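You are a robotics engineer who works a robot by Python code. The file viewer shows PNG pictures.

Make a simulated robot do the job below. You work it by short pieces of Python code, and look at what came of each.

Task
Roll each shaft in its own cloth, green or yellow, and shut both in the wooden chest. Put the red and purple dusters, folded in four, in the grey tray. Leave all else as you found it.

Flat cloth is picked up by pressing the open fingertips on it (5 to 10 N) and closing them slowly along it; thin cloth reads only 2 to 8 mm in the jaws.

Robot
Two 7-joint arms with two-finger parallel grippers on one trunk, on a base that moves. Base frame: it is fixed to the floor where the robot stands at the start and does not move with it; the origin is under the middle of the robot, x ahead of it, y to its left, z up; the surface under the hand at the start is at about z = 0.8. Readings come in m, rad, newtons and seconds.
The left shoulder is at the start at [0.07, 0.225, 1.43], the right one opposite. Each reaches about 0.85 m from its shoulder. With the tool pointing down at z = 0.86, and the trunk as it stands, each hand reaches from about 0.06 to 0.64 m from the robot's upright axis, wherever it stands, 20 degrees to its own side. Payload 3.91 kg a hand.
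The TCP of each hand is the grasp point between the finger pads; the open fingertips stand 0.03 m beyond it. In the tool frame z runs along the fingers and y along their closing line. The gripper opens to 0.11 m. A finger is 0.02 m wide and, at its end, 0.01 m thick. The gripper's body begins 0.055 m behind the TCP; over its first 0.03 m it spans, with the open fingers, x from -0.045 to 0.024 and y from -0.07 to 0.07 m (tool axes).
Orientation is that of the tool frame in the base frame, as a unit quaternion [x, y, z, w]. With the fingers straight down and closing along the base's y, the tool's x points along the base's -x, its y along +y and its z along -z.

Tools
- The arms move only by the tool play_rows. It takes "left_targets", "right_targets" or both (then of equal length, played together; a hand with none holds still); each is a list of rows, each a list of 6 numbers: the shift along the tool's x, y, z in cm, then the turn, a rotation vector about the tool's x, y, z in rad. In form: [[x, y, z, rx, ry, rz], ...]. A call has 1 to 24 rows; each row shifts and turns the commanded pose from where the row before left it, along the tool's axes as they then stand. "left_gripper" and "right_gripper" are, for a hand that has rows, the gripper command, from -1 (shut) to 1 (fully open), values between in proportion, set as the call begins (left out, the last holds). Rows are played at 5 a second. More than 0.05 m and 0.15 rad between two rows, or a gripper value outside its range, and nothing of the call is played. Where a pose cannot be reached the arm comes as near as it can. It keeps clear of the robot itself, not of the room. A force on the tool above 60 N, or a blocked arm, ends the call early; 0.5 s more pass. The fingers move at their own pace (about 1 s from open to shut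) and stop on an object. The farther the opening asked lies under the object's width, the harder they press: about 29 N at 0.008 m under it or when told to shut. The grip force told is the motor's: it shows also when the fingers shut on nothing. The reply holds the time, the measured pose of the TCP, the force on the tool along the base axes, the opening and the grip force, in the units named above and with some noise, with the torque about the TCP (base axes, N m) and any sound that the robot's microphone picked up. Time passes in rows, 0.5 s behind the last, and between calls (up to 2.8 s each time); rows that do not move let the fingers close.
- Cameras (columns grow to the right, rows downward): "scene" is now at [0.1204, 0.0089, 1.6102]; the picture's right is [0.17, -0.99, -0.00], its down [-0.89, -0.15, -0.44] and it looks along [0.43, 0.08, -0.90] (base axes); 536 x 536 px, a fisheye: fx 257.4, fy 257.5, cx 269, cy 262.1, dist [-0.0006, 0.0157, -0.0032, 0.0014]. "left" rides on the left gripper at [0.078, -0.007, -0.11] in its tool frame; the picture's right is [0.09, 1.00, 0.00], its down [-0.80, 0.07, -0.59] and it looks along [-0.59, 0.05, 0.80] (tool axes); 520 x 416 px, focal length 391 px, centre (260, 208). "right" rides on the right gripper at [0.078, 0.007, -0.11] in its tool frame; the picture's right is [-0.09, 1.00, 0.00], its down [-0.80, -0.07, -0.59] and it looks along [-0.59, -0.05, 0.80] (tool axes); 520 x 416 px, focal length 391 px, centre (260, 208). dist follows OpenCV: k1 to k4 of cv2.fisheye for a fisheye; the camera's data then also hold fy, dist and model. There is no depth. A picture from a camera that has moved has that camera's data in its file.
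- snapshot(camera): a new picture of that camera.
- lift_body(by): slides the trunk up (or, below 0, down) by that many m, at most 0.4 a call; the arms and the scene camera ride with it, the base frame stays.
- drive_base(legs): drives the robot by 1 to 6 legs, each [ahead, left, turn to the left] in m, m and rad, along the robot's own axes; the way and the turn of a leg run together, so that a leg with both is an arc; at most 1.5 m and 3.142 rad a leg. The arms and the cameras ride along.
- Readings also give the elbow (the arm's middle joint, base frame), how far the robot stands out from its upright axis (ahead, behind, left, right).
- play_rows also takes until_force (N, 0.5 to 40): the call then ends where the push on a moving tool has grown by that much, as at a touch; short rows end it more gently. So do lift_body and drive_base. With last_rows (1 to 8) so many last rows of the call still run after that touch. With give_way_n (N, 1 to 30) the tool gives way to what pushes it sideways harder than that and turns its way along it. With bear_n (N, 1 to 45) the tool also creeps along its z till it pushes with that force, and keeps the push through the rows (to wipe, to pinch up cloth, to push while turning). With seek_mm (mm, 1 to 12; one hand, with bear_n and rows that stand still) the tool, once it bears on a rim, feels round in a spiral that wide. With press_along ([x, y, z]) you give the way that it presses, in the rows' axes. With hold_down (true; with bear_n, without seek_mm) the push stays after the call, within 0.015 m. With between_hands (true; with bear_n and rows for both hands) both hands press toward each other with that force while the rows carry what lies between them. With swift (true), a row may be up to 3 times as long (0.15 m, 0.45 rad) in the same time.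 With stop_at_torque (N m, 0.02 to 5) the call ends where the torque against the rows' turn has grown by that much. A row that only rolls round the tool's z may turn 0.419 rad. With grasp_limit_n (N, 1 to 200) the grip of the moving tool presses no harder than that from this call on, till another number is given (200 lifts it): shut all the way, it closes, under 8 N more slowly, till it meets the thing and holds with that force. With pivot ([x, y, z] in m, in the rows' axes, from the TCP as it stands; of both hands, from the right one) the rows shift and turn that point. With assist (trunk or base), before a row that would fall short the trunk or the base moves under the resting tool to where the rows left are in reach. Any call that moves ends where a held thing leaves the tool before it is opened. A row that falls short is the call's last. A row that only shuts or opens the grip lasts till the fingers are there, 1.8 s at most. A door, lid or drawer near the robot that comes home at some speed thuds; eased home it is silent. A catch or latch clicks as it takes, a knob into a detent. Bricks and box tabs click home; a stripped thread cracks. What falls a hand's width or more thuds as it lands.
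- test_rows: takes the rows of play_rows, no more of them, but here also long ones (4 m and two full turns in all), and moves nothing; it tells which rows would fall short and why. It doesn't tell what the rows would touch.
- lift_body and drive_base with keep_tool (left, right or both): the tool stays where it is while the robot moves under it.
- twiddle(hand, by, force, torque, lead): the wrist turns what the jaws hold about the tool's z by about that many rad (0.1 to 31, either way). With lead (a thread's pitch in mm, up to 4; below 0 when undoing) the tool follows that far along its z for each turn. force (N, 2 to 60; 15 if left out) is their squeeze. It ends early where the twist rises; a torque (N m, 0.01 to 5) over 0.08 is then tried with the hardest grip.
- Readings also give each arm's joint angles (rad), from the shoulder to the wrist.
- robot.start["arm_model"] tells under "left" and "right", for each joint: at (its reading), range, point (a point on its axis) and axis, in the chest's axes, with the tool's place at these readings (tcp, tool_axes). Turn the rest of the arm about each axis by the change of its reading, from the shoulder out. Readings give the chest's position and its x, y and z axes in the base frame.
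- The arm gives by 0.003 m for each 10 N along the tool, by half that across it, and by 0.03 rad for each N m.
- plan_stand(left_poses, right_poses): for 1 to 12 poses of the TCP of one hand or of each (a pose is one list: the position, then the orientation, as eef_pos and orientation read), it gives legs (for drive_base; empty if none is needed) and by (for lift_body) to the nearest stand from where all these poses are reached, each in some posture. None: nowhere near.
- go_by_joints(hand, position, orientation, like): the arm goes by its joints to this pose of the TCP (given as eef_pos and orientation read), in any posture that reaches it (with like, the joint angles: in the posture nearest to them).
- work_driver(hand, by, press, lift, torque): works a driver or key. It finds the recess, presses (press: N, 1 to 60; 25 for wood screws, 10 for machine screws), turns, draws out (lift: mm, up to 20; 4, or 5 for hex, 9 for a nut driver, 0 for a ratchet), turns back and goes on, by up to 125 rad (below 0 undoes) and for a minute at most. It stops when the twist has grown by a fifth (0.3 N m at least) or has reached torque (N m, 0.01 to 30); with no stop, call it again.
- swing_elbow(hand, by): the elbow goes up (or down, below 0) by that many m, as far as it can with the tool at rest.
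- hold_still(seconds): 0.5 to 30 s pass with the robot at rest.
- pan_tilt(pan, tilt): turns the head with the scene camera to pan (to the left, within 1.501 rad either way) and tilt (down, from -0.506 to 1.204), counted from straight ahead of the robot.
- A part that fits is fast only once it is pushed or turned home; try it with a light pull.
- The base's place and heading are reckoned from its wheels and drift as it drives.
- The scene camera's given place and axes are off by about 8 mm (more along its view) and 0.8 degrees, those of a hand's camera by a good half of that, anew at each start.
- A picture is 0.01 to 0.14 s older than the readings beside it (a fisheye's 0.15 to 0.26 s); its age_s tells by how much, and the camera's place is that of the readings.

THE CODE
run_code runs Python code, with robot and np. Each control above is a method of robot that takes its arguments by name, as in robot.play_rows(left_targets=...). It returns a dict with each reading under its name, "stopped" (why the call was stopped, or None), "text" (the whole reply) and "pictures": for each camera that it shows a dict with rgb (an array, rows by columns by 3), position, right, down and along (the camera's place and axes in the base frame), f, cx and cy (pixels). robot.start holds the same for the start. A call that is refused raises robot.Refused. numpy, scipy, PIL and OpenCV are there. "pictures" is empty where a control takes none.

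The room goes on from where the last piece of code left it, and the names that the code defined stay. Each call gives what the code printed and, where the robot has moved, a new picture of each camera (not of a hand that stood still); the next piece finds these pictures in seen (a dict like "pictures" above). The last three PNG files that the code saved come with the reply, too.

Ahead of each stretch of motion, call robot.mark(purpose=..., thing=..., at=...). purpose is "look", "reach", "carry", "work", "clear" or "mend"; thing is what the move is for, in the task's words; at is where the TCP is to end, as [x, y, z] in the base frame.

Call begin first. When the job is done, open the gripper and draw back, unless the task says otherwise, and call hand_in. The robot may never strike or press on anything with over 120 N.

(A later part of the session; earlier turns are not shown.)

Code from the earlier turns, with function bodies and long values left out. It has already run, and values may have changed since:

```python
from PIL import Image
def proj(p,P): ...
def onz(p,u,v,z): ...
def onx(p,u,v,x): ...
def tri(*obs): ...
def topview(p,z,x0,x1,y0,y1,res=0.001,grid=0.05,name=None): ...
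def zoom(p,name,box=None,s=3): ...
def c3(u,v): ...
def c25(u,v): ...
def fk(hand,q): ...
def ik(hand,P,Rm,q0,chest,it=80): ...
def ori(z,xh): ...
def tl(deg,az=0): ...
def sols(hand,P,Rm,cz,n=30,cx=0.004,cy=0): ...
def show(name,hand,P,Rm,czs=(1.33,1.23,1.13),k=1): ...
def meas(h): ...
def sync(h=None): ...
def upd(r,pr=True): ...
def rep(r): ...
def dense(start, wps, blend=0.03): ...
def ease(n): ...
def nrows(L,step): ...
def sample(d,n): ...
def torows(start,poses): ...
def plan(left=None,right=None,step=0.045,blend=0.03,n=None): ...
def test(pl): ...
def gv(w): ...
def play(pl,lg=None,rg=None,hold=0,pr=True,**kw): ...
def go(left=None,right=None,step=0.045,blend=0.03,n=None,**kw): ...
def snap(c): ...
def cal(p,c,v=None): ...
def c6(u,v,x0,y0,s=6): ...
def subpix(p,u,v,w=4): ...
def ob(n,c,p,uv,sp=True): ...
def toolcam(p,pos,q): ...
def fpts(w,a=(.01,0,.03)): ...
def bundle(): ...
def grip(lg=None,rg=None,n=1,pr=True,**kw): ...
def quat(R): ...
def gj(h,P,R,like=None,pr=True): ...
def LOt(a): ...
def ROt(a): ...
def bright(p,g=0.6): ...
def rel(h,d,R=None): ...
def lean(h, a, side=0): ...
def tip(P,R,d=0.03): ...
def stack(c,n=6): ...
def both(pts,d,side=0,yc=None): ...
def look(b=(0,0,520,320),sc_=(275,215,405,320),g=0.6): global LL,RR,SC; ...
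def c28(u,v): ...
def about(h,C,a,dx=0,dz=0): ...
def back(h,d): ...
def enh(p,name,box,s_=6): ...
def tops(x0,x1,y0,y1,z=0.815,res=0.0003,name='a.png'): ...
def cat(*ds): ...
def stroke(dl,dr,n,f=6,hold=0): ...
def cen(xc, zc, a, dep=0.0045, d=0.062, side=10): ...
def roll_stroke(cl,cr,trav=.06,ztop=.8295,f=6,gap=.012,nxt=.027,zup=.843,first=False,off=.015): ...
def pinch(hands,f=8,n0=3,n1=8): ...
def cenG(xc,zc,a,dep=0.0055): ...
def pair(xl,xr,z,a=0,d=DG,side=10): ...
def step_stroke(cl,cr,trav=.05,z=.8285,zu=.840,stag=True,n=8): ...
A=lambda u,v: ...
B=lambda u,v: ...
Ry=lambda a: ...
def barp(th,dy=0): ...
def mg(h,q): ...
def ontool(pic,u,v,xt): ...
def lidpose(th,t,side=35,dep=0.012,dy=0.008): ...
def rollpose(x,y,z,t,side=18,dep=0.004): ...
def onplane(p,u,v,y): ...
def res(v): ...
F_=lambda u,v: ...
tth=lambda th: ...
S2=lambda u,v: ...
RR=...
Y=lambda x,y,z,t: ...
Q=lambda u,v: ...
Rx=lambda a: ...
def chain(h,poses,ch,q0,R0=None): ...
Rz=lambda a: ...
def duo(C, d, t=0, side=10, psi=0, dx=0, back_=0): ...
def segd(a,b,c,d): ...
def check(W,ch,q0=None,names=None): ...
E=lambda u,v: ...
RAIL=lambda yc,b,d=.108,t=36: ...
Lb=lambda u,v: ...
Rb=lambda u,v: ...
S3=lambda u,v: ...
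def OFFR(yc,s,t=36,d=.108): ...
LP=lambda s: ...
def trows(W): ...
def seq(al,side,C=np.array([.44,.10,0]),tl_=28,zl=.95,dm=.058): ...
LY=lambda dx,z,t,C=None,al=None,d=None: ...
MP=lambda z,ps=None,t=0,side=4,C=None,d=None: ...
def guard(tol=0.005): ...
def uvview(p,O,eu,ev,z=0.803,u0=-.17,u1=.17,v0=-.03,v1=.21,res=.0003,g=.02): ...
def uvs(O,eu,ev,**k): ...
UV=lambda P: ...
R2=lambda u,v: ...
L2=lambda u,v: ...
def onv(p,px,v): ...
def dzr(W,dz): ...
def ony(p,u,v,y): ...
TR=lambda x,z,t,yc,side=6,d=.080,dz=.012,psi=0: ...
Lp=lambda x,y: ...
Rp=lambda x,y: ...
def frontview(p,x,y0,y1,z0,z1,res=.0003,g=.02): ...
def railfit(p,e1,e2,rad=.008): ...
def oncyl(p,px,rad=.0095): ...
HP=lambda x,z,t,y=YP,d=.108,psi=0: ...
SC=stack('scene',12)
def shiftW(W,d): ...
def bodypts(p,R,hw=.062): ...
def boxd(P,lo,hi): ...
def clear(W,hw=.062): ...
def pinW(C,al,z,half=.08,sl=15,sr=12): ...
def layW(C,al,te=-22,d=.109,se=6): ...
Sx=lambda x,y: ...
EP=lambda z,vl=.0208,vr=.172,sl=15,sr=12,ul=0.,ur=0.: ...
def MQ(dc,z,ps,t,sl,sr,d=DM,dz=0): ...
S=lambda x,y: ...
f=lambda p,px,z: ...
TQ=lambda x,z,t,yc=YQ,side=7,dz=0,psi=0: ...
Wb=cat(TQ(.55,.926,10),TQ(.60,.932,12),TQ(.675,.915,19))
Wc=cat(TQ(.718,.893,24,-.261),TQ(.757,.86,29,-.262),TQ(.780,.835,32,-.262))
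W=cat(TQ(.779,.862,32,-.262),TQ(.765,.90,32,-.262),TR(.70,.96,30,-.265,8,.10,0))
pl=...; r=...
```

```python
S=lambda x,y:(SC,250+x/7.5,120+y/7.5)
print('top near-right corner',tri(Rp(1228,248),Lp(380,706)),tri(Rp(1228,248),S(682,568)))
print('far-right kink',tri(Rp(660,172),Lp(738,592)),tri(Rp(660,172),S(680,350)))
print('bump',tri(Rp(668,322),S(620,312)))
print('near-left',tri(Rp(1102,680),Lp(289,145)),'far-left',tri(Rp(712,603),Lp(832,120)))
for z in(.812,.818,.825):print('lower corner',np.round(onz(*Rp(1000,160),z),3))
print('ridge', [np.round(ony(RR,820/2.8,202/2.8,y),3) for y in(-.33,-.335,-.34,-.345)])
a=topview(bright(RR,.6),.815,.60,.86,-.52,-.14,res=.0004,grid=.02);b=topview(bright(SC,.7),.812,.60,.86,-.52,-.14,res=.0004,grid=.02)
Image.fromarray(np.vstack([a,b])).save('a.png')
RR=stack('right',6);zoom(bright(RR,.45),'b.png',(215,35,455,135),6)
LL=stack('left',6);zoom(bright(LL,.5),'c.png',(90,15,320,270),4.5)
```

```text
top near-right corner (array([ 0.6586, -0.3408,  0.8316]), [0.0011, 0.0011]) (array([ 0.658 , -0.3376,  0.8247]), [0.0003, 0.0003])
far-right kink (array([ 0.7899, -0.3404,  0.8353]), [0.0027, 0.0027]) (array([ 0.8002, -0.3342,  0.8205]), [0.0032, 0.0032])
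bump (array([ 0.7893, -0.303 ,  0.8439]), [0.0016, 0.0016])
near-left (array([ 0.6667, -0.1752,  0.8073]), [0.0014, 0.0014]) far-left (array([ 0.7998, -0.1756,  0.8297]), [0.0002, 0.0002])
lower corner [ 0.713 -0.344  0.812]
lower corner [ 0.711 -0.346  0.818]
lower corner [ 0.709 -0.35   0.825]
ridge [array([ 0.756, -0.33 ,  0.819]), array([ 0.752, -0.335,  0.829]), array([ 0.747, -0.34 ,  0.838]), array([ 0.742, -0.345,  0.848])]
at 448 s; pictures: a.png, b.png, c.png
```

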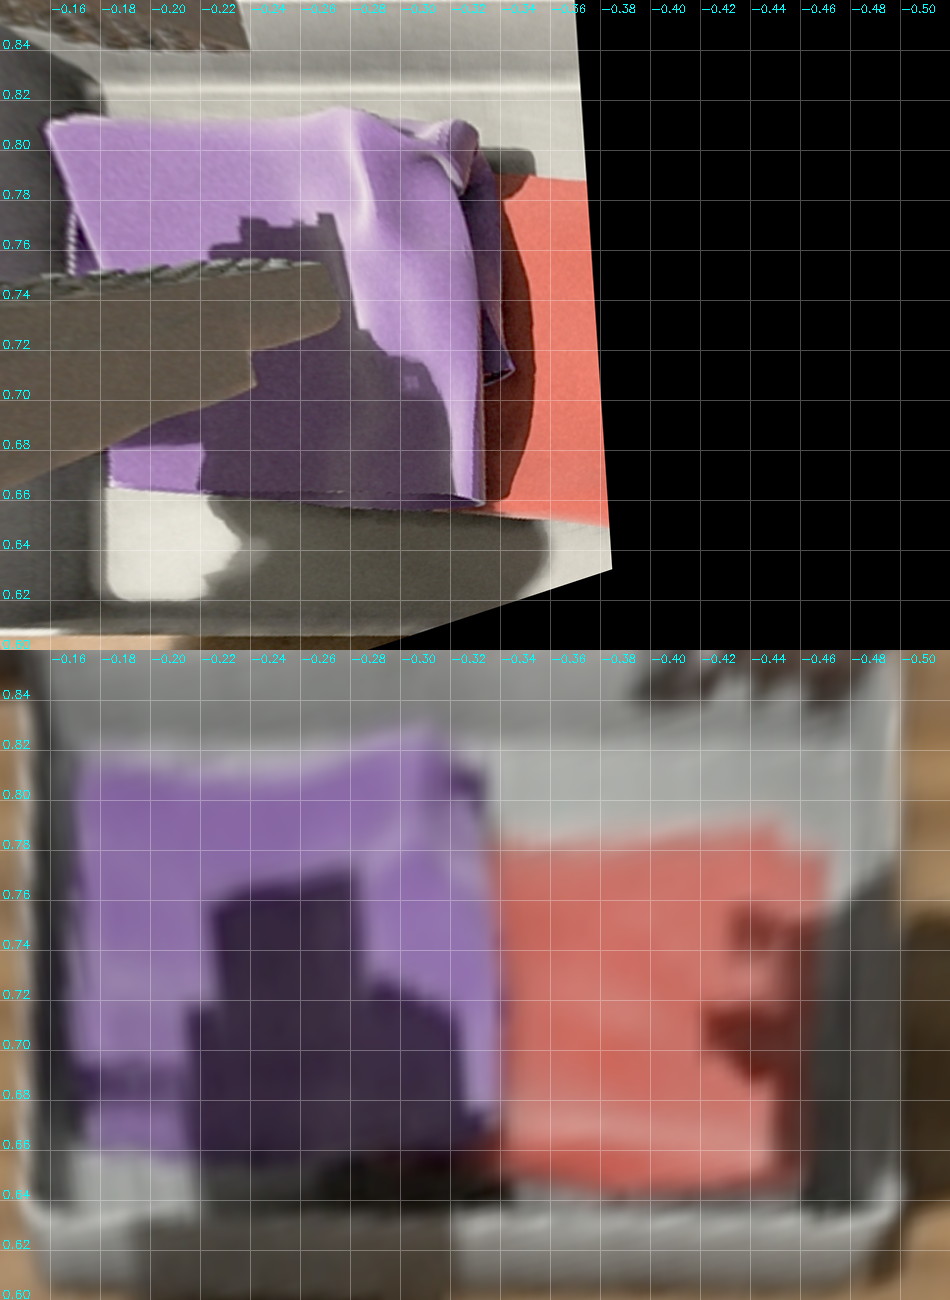

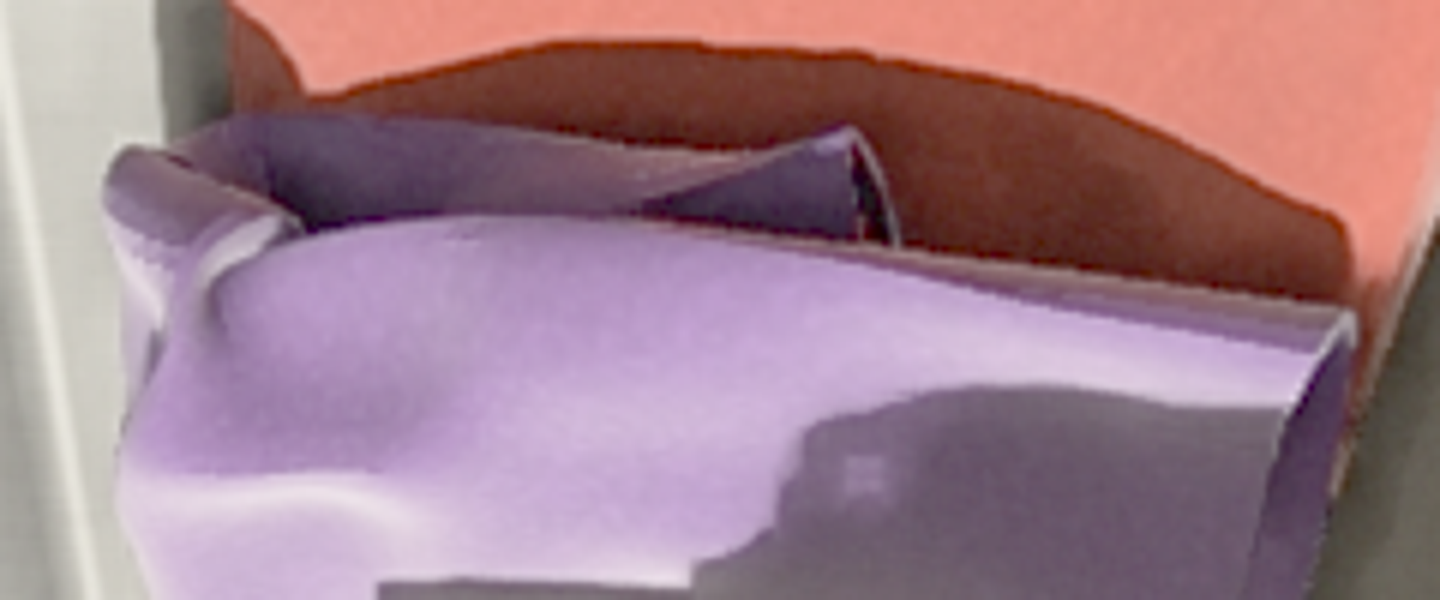

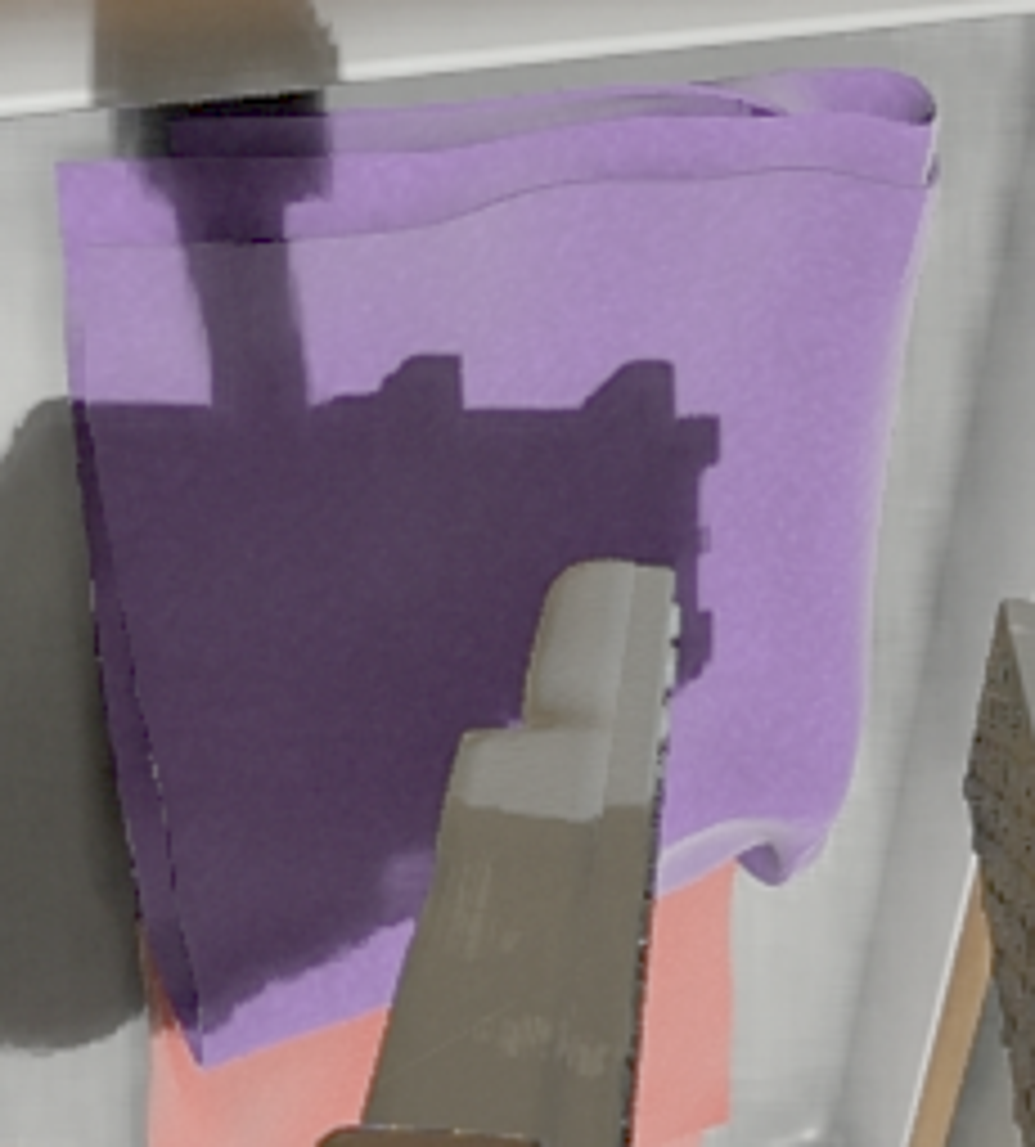

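```python
R0=RR;L0=LL;S0=SC
RT=lambda x,y,z,t=22,side=-3:tip([x,y,z],lean('right',-t,side))
Wr=[RT(.712,-.36,.90,25,2),RT(.728,-.360,.852)]
Wleft=[tip([.62,-.12,1.0],lean('left',-25,8)),tip([.50,-.05,1.04],lean('left',-18,8))]
print(trows(dict(right=Wr+[RT(.728,-.35,.812),RT(.685,-.35,.812)])))
pl=plan(left=Wleft,right=Wr,step=.03);print(len(pl['left']));r=test(pl)
if 'every row' in r['text']:
    robot.mark(purpose='mend',thing='purple duster',at=[float(x) for x in RT(.728,-.35,.815)[0]])
    r=play(pl,lg=.08,rg=0.0,hold=2);guard()
    RR=stack('right',5);SC=stack('scene',5)
    zoom(bright(RR,.55),'a.png',(0,0,520,320),2.8);zoom(SC,'c.png',(250,120,410,260),7.5)
```

```text
every row is in reach
12
test: every row is in reach
t 451.7 stopped None chest [0.0068, -0.2361, 1.2275]
  left [ 0.4903 -0.0447  1.0682] z [ 0.305 -0.142 -0.942] x [ 0.04  0.99 -0.14] F [1.2, -0.7, -1.8] w 0.0798 g 0.0 err mm [-0.5  1.1 -0.1] q [ 2.14  0.93 -1.94  2.04 -1.23  0.13  1.09]
  right [ 0.7177 -0.3586  0.8803] z [ 0.379 -0.053 -0.924] x [-0.02 -1.    0.05] F [-0.6, -2.5, -0.7] w 0.0 g 23.2 err mm [ 0.9 -0.2  0.5] q [ 1.55  0.13 -2.04  0.76 -0.96  0.02  0.75]
  >> left joints allow a turn about the tool's z of: [4.189, -1.92] | right joints allow a turn about the tool's z of: [5.061, -4.014]
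at 452 s; pictures: scene, right, left, a.png, c.png
```

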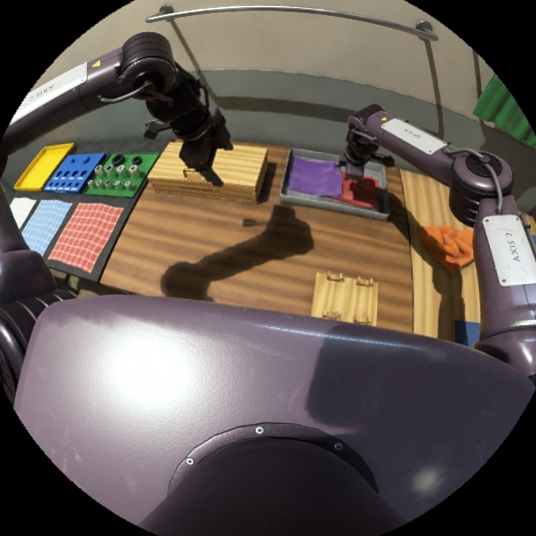

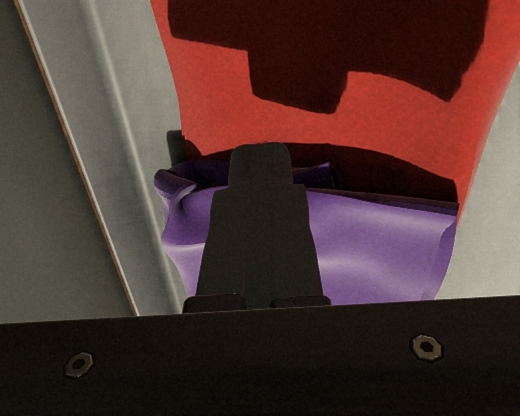

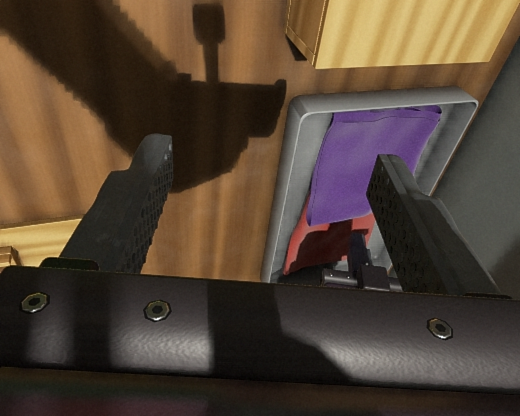

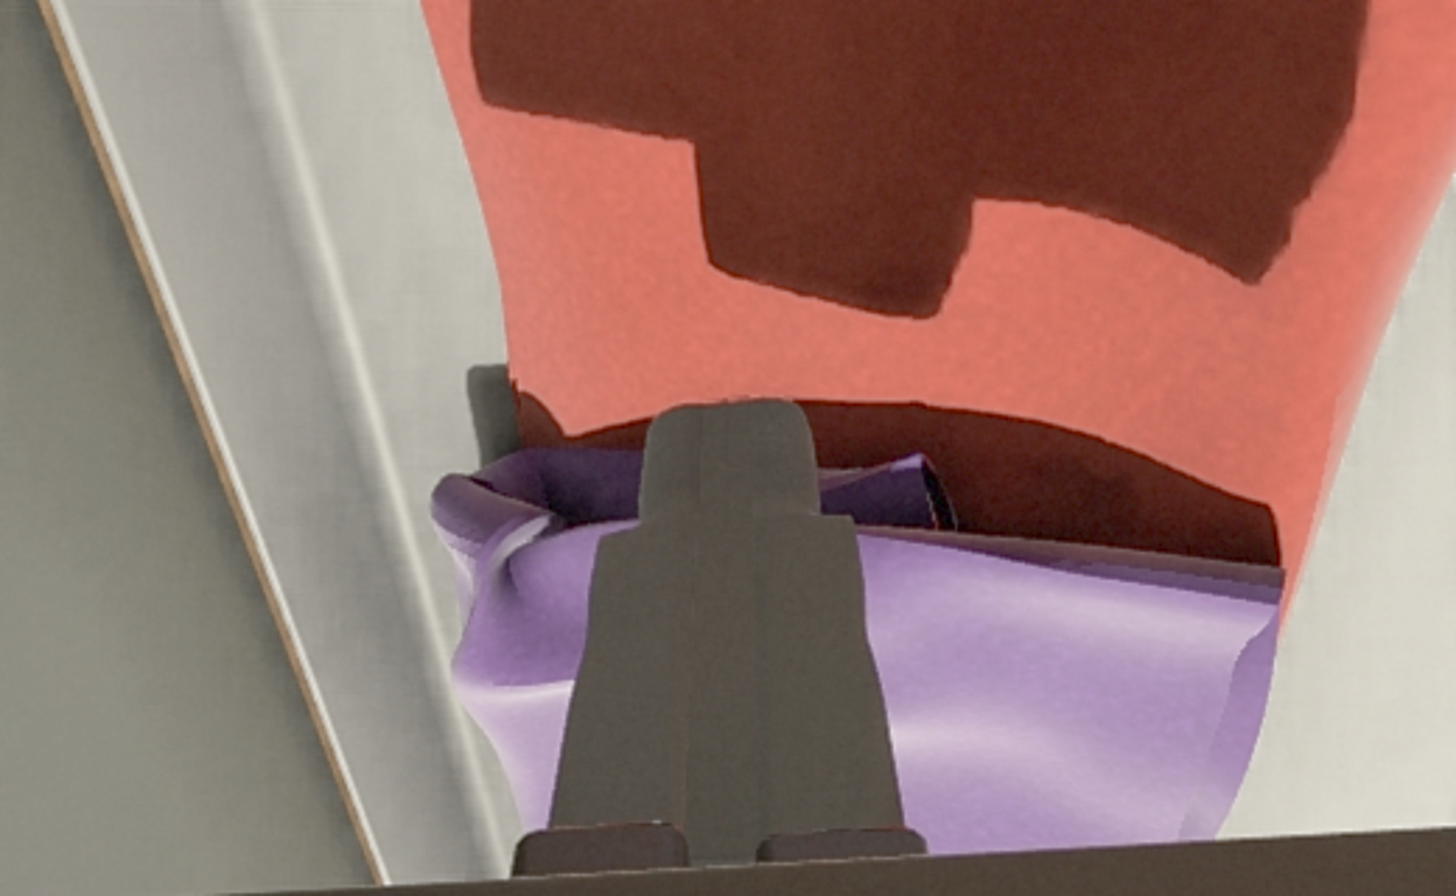

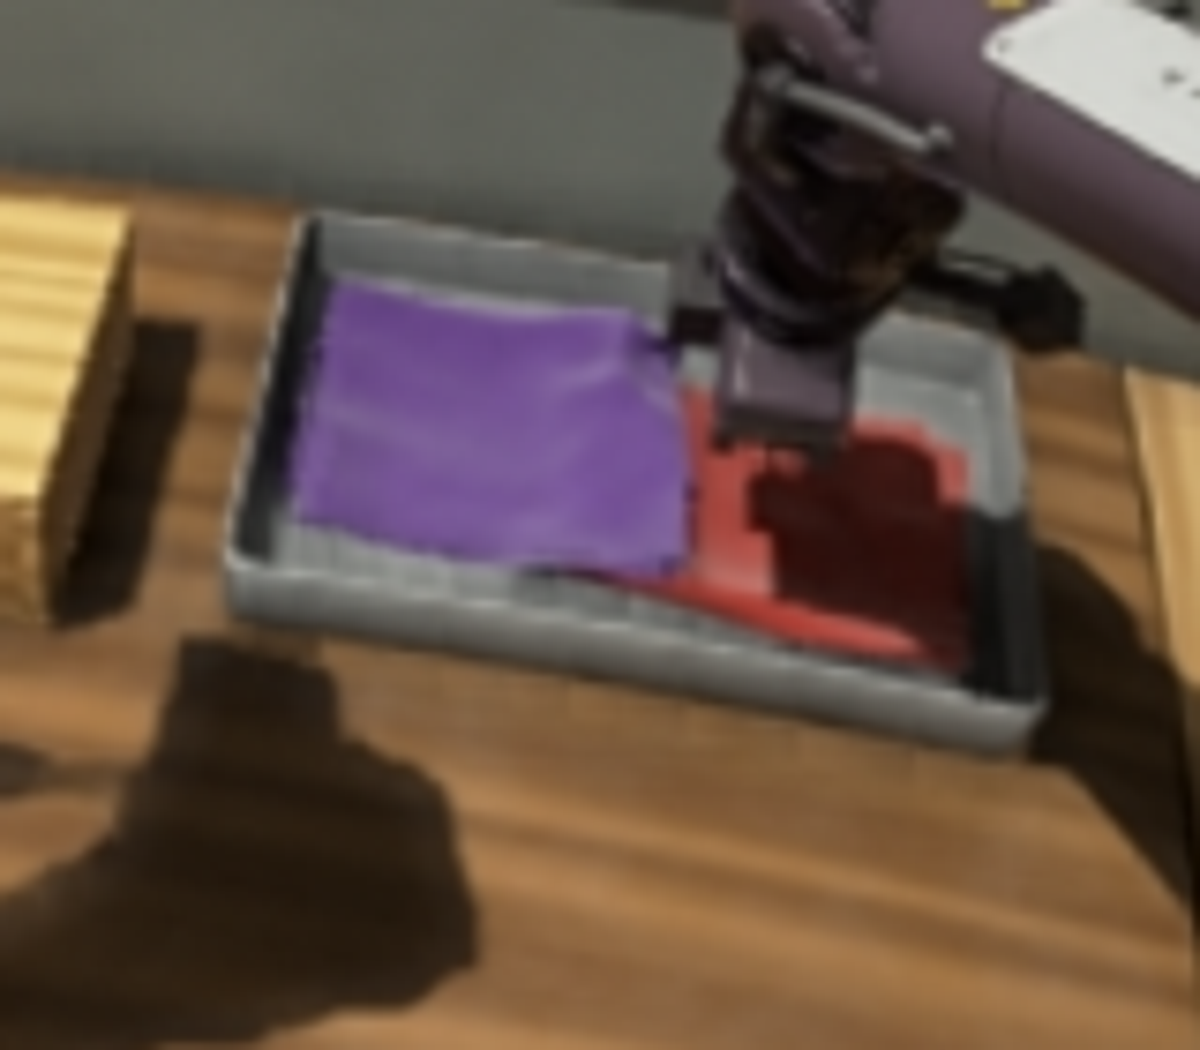

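```python
A=lambda x,y:(R0,215+x/6-.42,35+y/6-.42)
B=lambda x,y:(RR,x/2.8-.32,y/2.8-.32)
print('cams',np.round(R0['position'],3),np.round(RR['position'],3))
print('lower tip',tri(A(850,128),B(921,455)))
print('top near corner',tri(A(1350,313),B(1284,570)),tri(A(1350,313),B(1284,570),(L0,380/2.8,706/2.8)))
print('kink far',tri(A(125,147),B(447,476)),'kink inner',tri(A(285,215),B(548,514)),'lower far',tri(A(240,118),B(525,451)))
print('shadow notch on red',tri(A(305,97),B(565,437)),'shadow corner',tri(A(1340,218),B(1272,506)))
zoom(bright(RR,.4),'a.png',(280,135,400,215),11)
# light direction from the fingertip's shadow
P,R=meas('right');T=P+.03*R[:,2];print('tip',np.round(T,4),[np.round(onz(*B(825,298),z),4) for z in(.81,.815)])
```

```text
cams [ 0.637 -0.457  1.059] [ 0.674 -0.428  0.973]
lower tip (array([ 0.7121, -0.3465,  0.8166]), [0.0001, 0.0001])
top near corner (array([ 0.6579, -0.3387,  0.825 ]), [0.0, 0.0]) (array([ 0.6586, -0.3418,  0.8307]), [0.0012, 0.0003, 0.0013])
kink far (array([ 0.7984, -0.3377,  0.8281]), [0.0002, 0.0002]) kink inner (array([ 0.7753, -0.3341,  0.8309]), [0.0007, 0.0007]) lower far (array([ 0.7924, -0.3351,  0.8109]), [0.0003, 0.0003])
shadow notch on red (array([ 0.7844, -0.3376,  0.8081]), [0.0003, 0.0003]) shadow corner (array([ 0.661 , -0.3471,  0.8227]), [0.0002, 0.0002])
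tip [ 0.7291 -0.3602  0.8526] [array([ 0.7297, -0.3691,  0.81  ]), array([ 0.728 , -0.3709,  0.815 ])]
at 452 s; pictures: a.png
```

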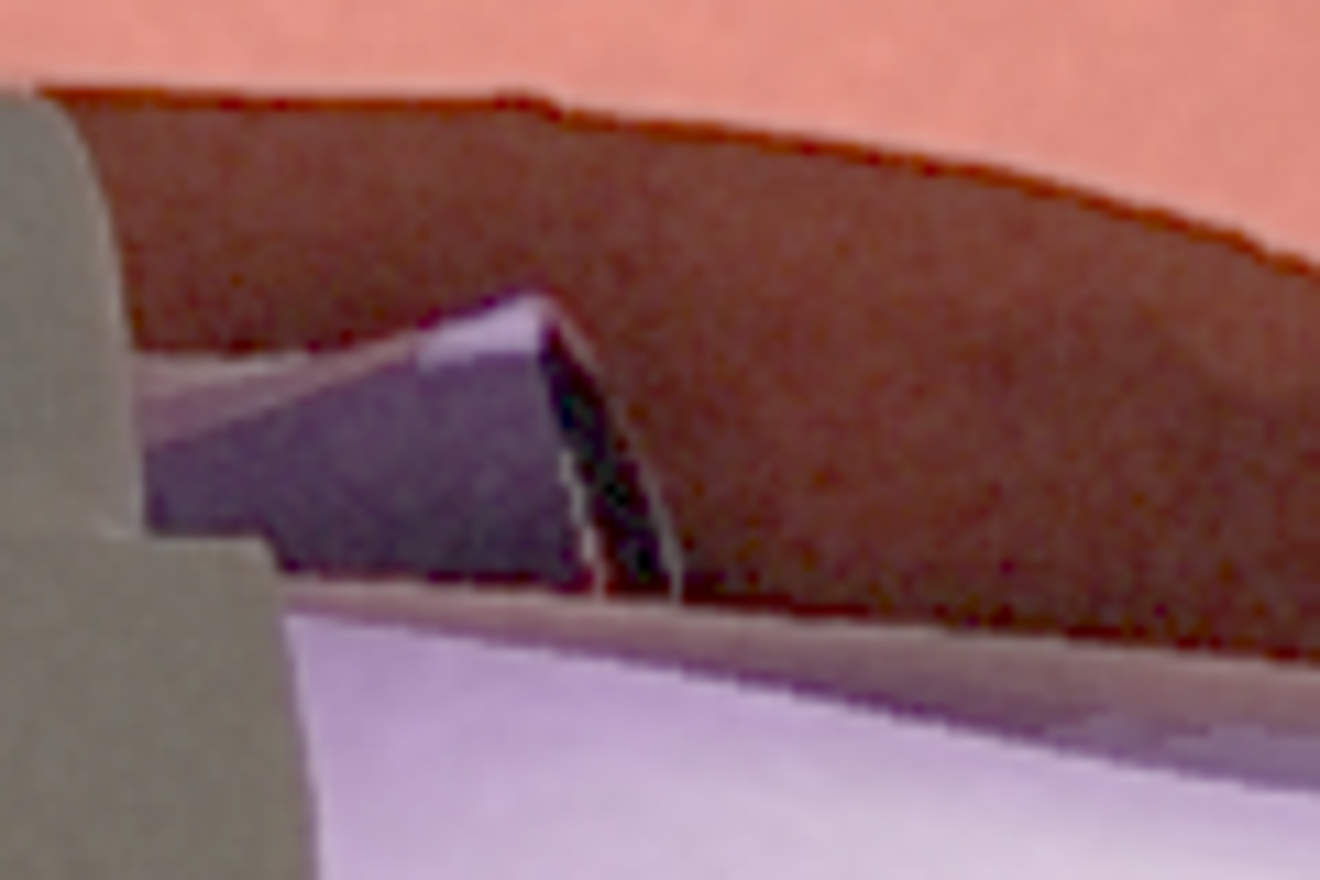

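```python
sync()
Wr=[RT(.728,-.3535,.836),RT(.728,-.353,.8255),RT(.728,-.3455,.8225),RT(.728,-.3455,.8145)]
pl=plan(right=Wr,step=.005,blend=.003);print(len(pl['right']))
r=play(pl,hold=3);guard()
print([l for l in r['text'].split('\n') if 'mean' in l])
RR=stack('right',4);zoom(bright(RR,.5),'a.png',(100,40,520,300),3.4)
P,R=meas('right');print(np.round(P+.03*R[:,2],4))
```

```text
12
t 455.0 stopped None chest [0.0067, -0.2357, 1.2276]
  left [ 0.4906 -0.0445  1.0683] z [ 0.305 -0.142 -0.942] x [ 0.04  0.99 -0.14] F [1.0, -0.5, -1.7] w 0.0798 g 0.1 err mm [0.3 0.2 0.1] q [ 2.14  0.93 -1.94  2.04 -1.23  0.13  1.09]
  right [ 0.7167 -0.3437  0.8428] z [ 0.372 -0.053 -0.927] x [-0.02 -1.    0.05] F [0.7, -1.7, 1.6] w 0.0 g 22.5 err mm [-0.1  0.2  0.5] q [ 1.46  0.04 -2.05  0.61 -0.92  0.04  0.74]
  >> right joints allow a turn about the tool's z of: [4.887, -4.014]
['left_mean force: [1.05, -0.55, -1.66]', 'right_mean force: [0.72, -1.59, 1.56]']
[ 0.7279 -0.3453  0.815 ]
at 455 s; pictures: scene, right, a.png
```

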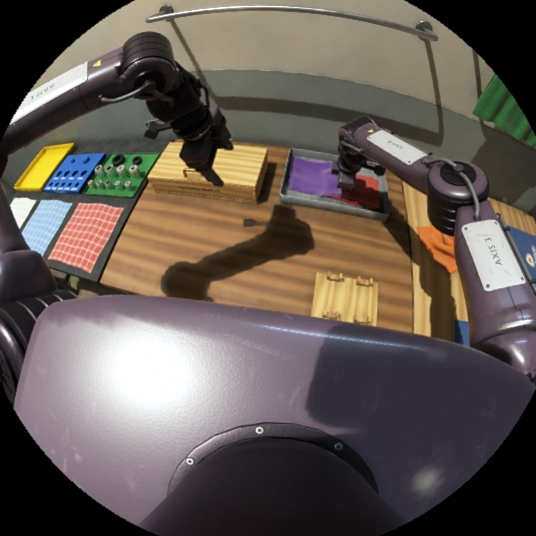

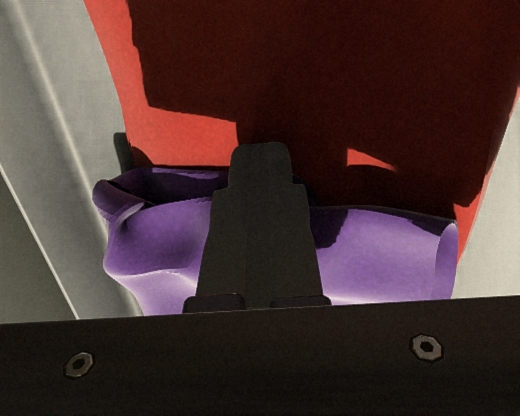

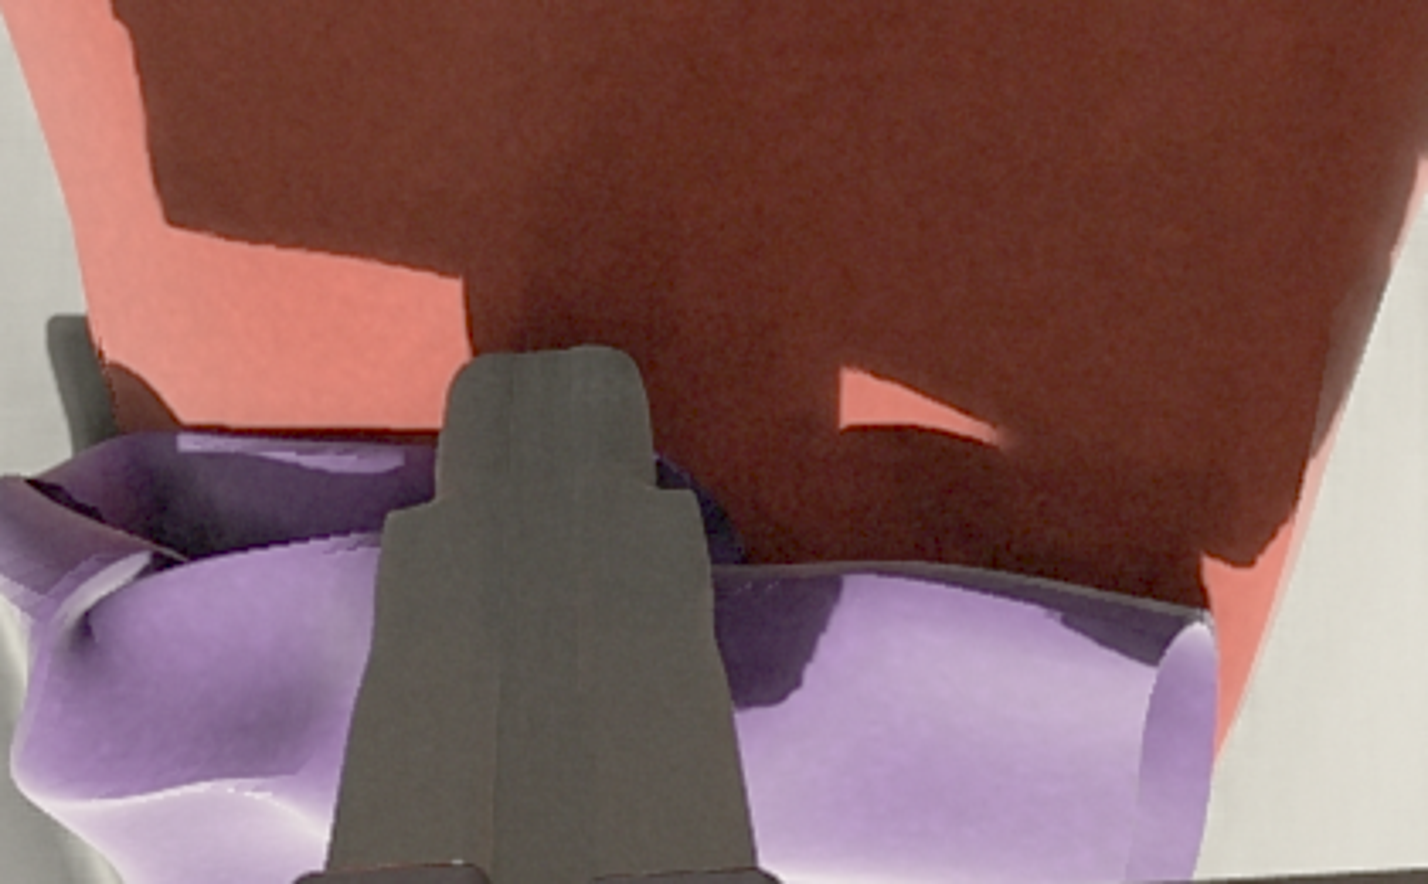

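```python
R1=RR
Wr=[RT(.727,-.3455,.8132),RT(.707,-.3458,.8132)]
robot.mark(purpose='mend',thing='purple duster',at=[float(x) for x in RT(.688,-.346,.8132)[0]])
pl={'right':[Wr[0]]*2+list(sample(dense(Wr[0],Wr[1:],0.0),5))}
r=play(pl,hold=2);guard()
print([l for l in r['text'].split('\n') if 'mean' in l])
RR=stack('right',4);zoom(bright(RR,.5),'a.png',(20,40,520,300),2.9)
a=topview(bright(R1,.5),.82,.62,.84,-.40,-.26,res=.0003,grid=.02);b=topview(bright(RR,.5),.82,.62,.84,-.40,-.26,res=.0003,grid=.02)
Image.fromarray(np.hstack([a,b])).save('b.png')
```

```text
t 456.8 stopped None chest [0.0066, -0.2359, 1.2267]
  left [ 0.4907 -0.0446  1.0684] z [ 0.305 -0.142 -0.942] x [ 0.04  0.99 -0.14] F [0.9, -0.5, -1.7] w 0.0798 g 0.1 err mm [0.4 0.1 0.2] q [ 2.14  0.93 -1.94  2.04 -1.23  0.13  1.09]
  right [ 0.695  -0.3442  0.8421] z [ 0.372 -0.05  -0.927] x [-0.02 -1.    0.04] F [0.6, -0.9, 2.3] w 0.0 g 22.6 err mm [-0.8  0.   1.1] q [ 1.51  0.13 -2.07  0.83 -0.91 -0.03  0.83]
  >> right joints allow a turn about the tool's z of: [4.887, -4.189]
['left_mean force: [0.93, -0.52, -1.67]', 'right_mean force: [0.8, -1.44, 1.73]']
at 457 s; pictures: scene, right, a.png, b.png
```

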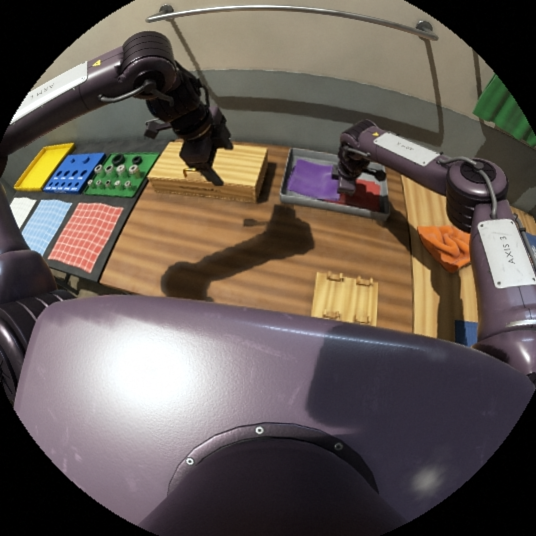

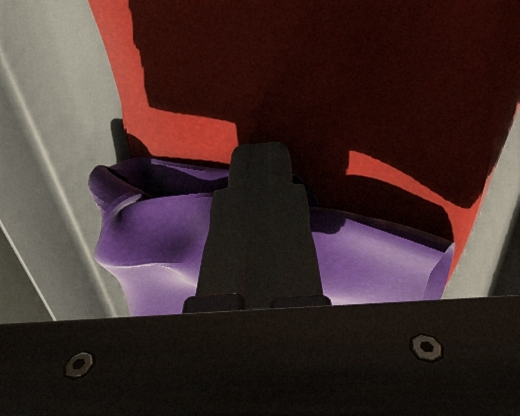

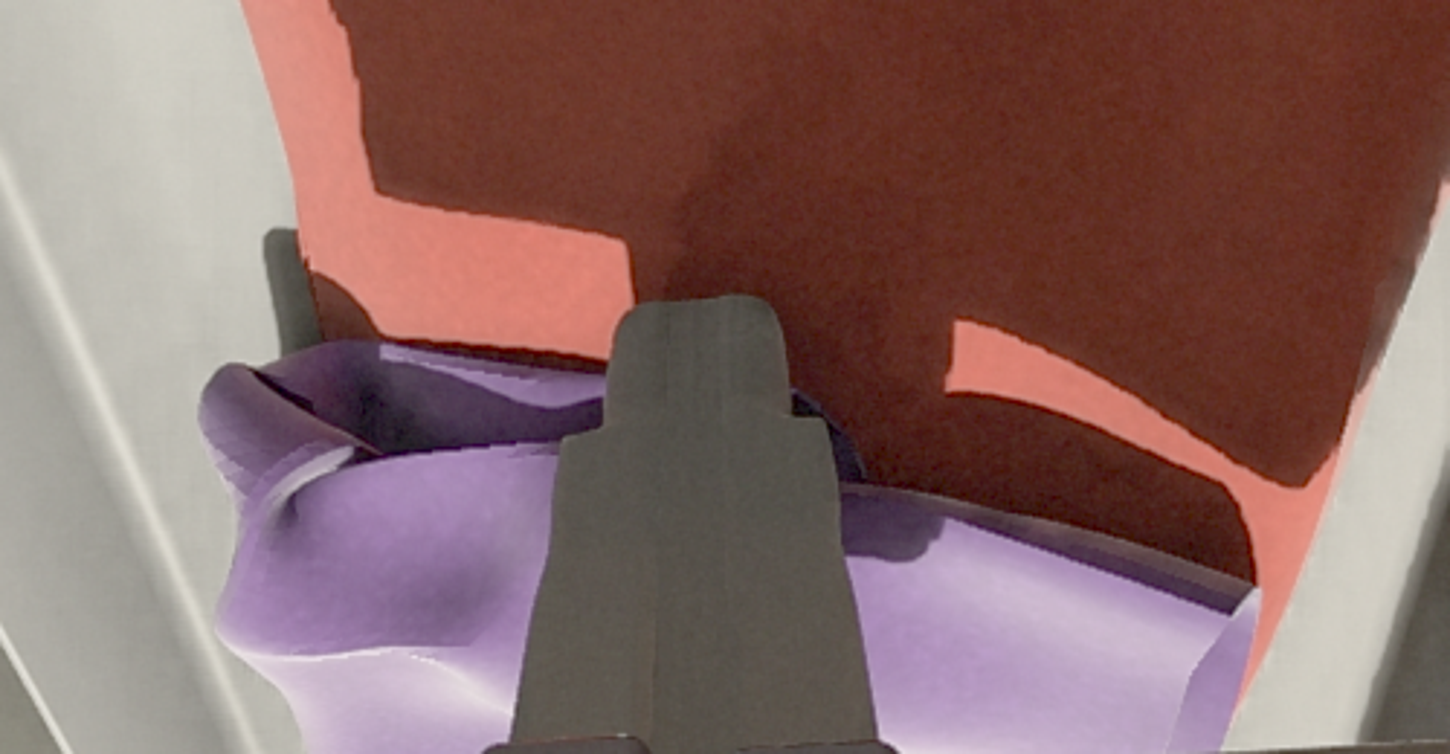

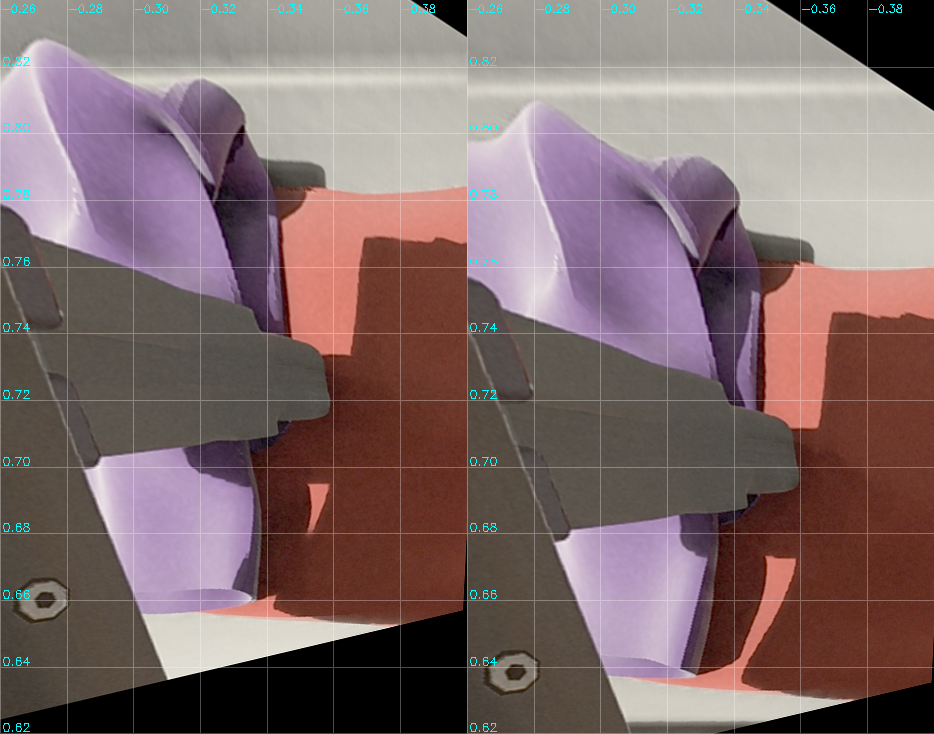

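```python
SC=stack('scene',6);LL=stack('left',4)
zoom(SC,'a.png',(265,135,405,235),9);zoom(bright(LL,.6),'b.png',(240,70,500,300),4.5)
```

```text
at 457 s; pictures: a.png, b.png
```

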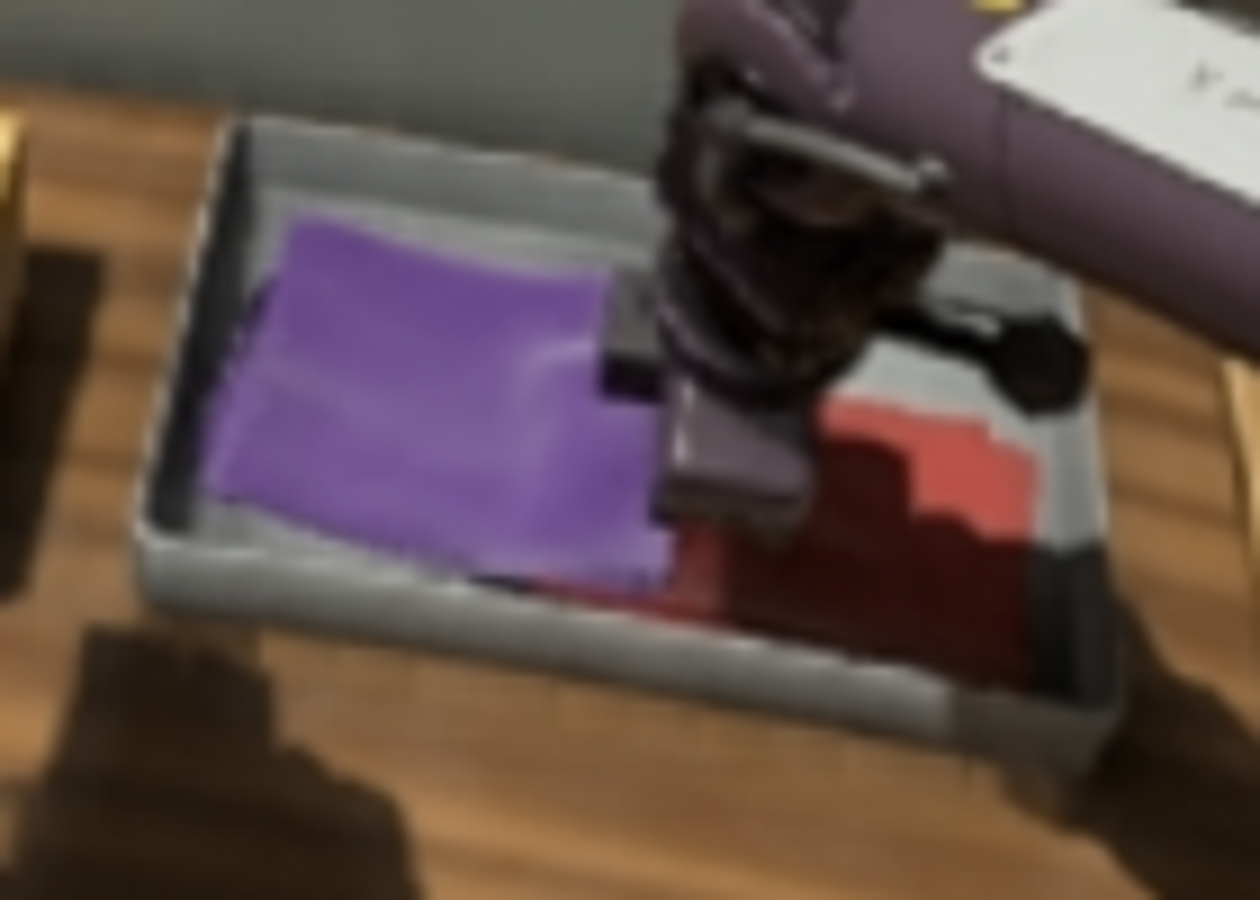

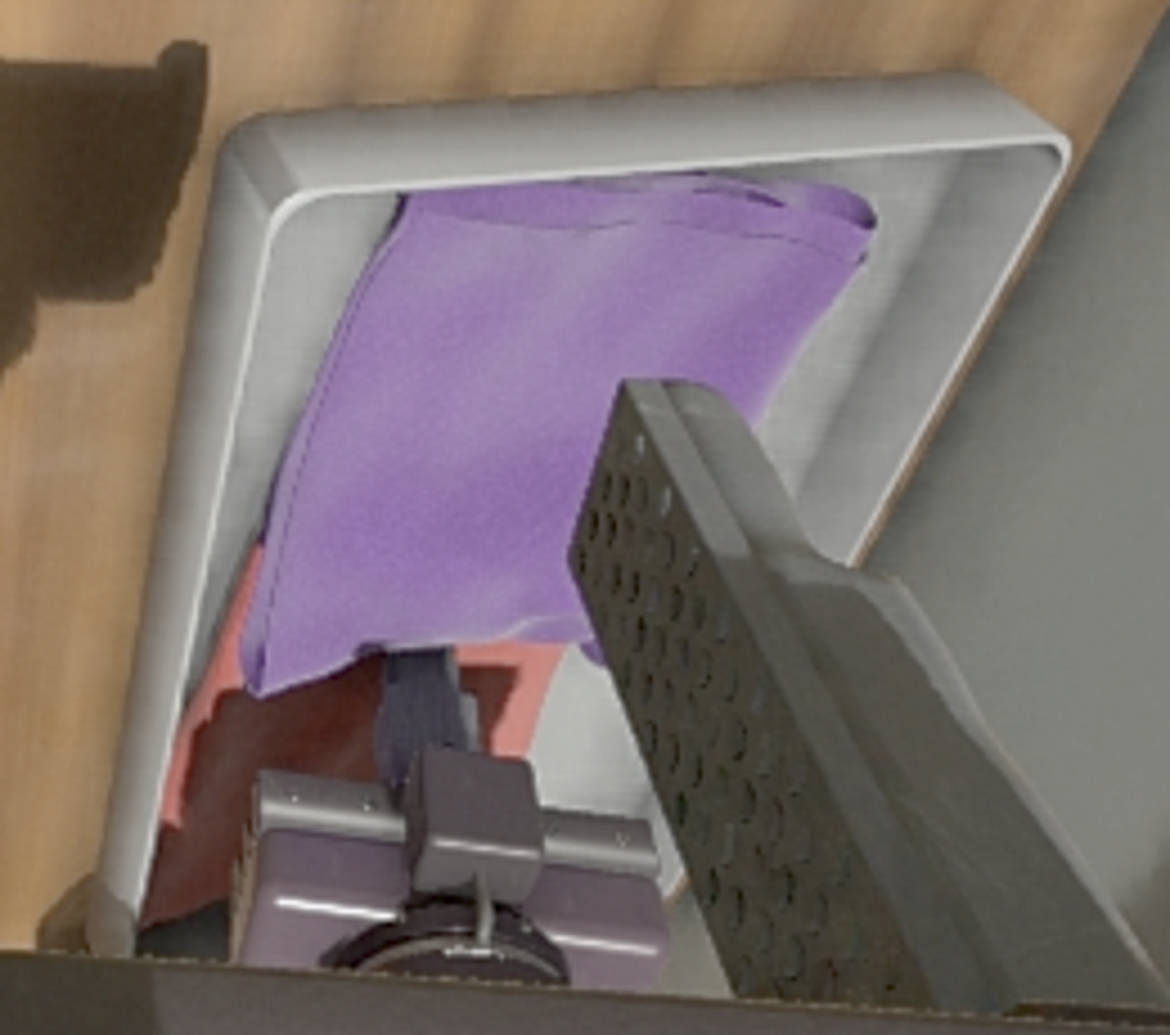

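```python
robot.mark(purpose='mend',thing='red and purple dusters',at=[float(x) for x in RT(.728,-.3455,.8132)[0]])
r=go(right=[RT(.728,-.3455,.8132)],step=.005,blend=0.0,pr=False)
Wr=[RT(.728,-.346,.822),RT(.728,-.356,.828),RT(.725,-.362,.87,22,0),tip([.62,-.39,.99],lean('right',-22,8)),tip([.50,-.42,1.04],lean('right',-18,8))]
robot.mark(purpose='clear',thing='purple duster',at=[float(x) for x in Wr[-1][0]])
r=play({'right':[RT(.728,-.3457,.817),RT(.728,-.347,.8225),RT(.728,-.352,.826),RT(.728,-.357,.831),RT(.727,-.360,.845),RT(.725,-.362,.87,22,0)]},hold=1);guard()
RR=stack('right',4);SC=stack('scene',4)
zoom(bright(RR,.55),'a.png',(0,0,520,320),2.8);zoom(SC,'b.png',(265,135,405,235),9)
```

```text
t 460.6 stopped None chest [0.0069, -0.2359, 1.2267]
  left [ 0.4907 -0.0447  1.0682] z [ 0.305 -0.142 -0.942] x [ 0.04  0.99 -0.14] F [-0.4, -0.6, -2.1] w 0.0798 g 0.1 err mm [0.4 0.  0. ] q [ 2.14  0.93 -1.94  2.04 -1.23  0.13  1.09]
  right [ 0.7127 -0.3621  0.8984] z [ 0.371 -0.005 -0.929] x [-0. -1.  0.] F [-1.0, -2.4, -0.4] w 0.0 g 22.7 err mm [-1.1 -0.1  0.6] q [ 1.6   0.21 -2.02  0.86 -0.96  0.04  0.77]
  >> right joints allow a turn about the tool's z of: [5.236, -4.189]
at 461 s; pictures: scene, right, a.png, b.png
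```

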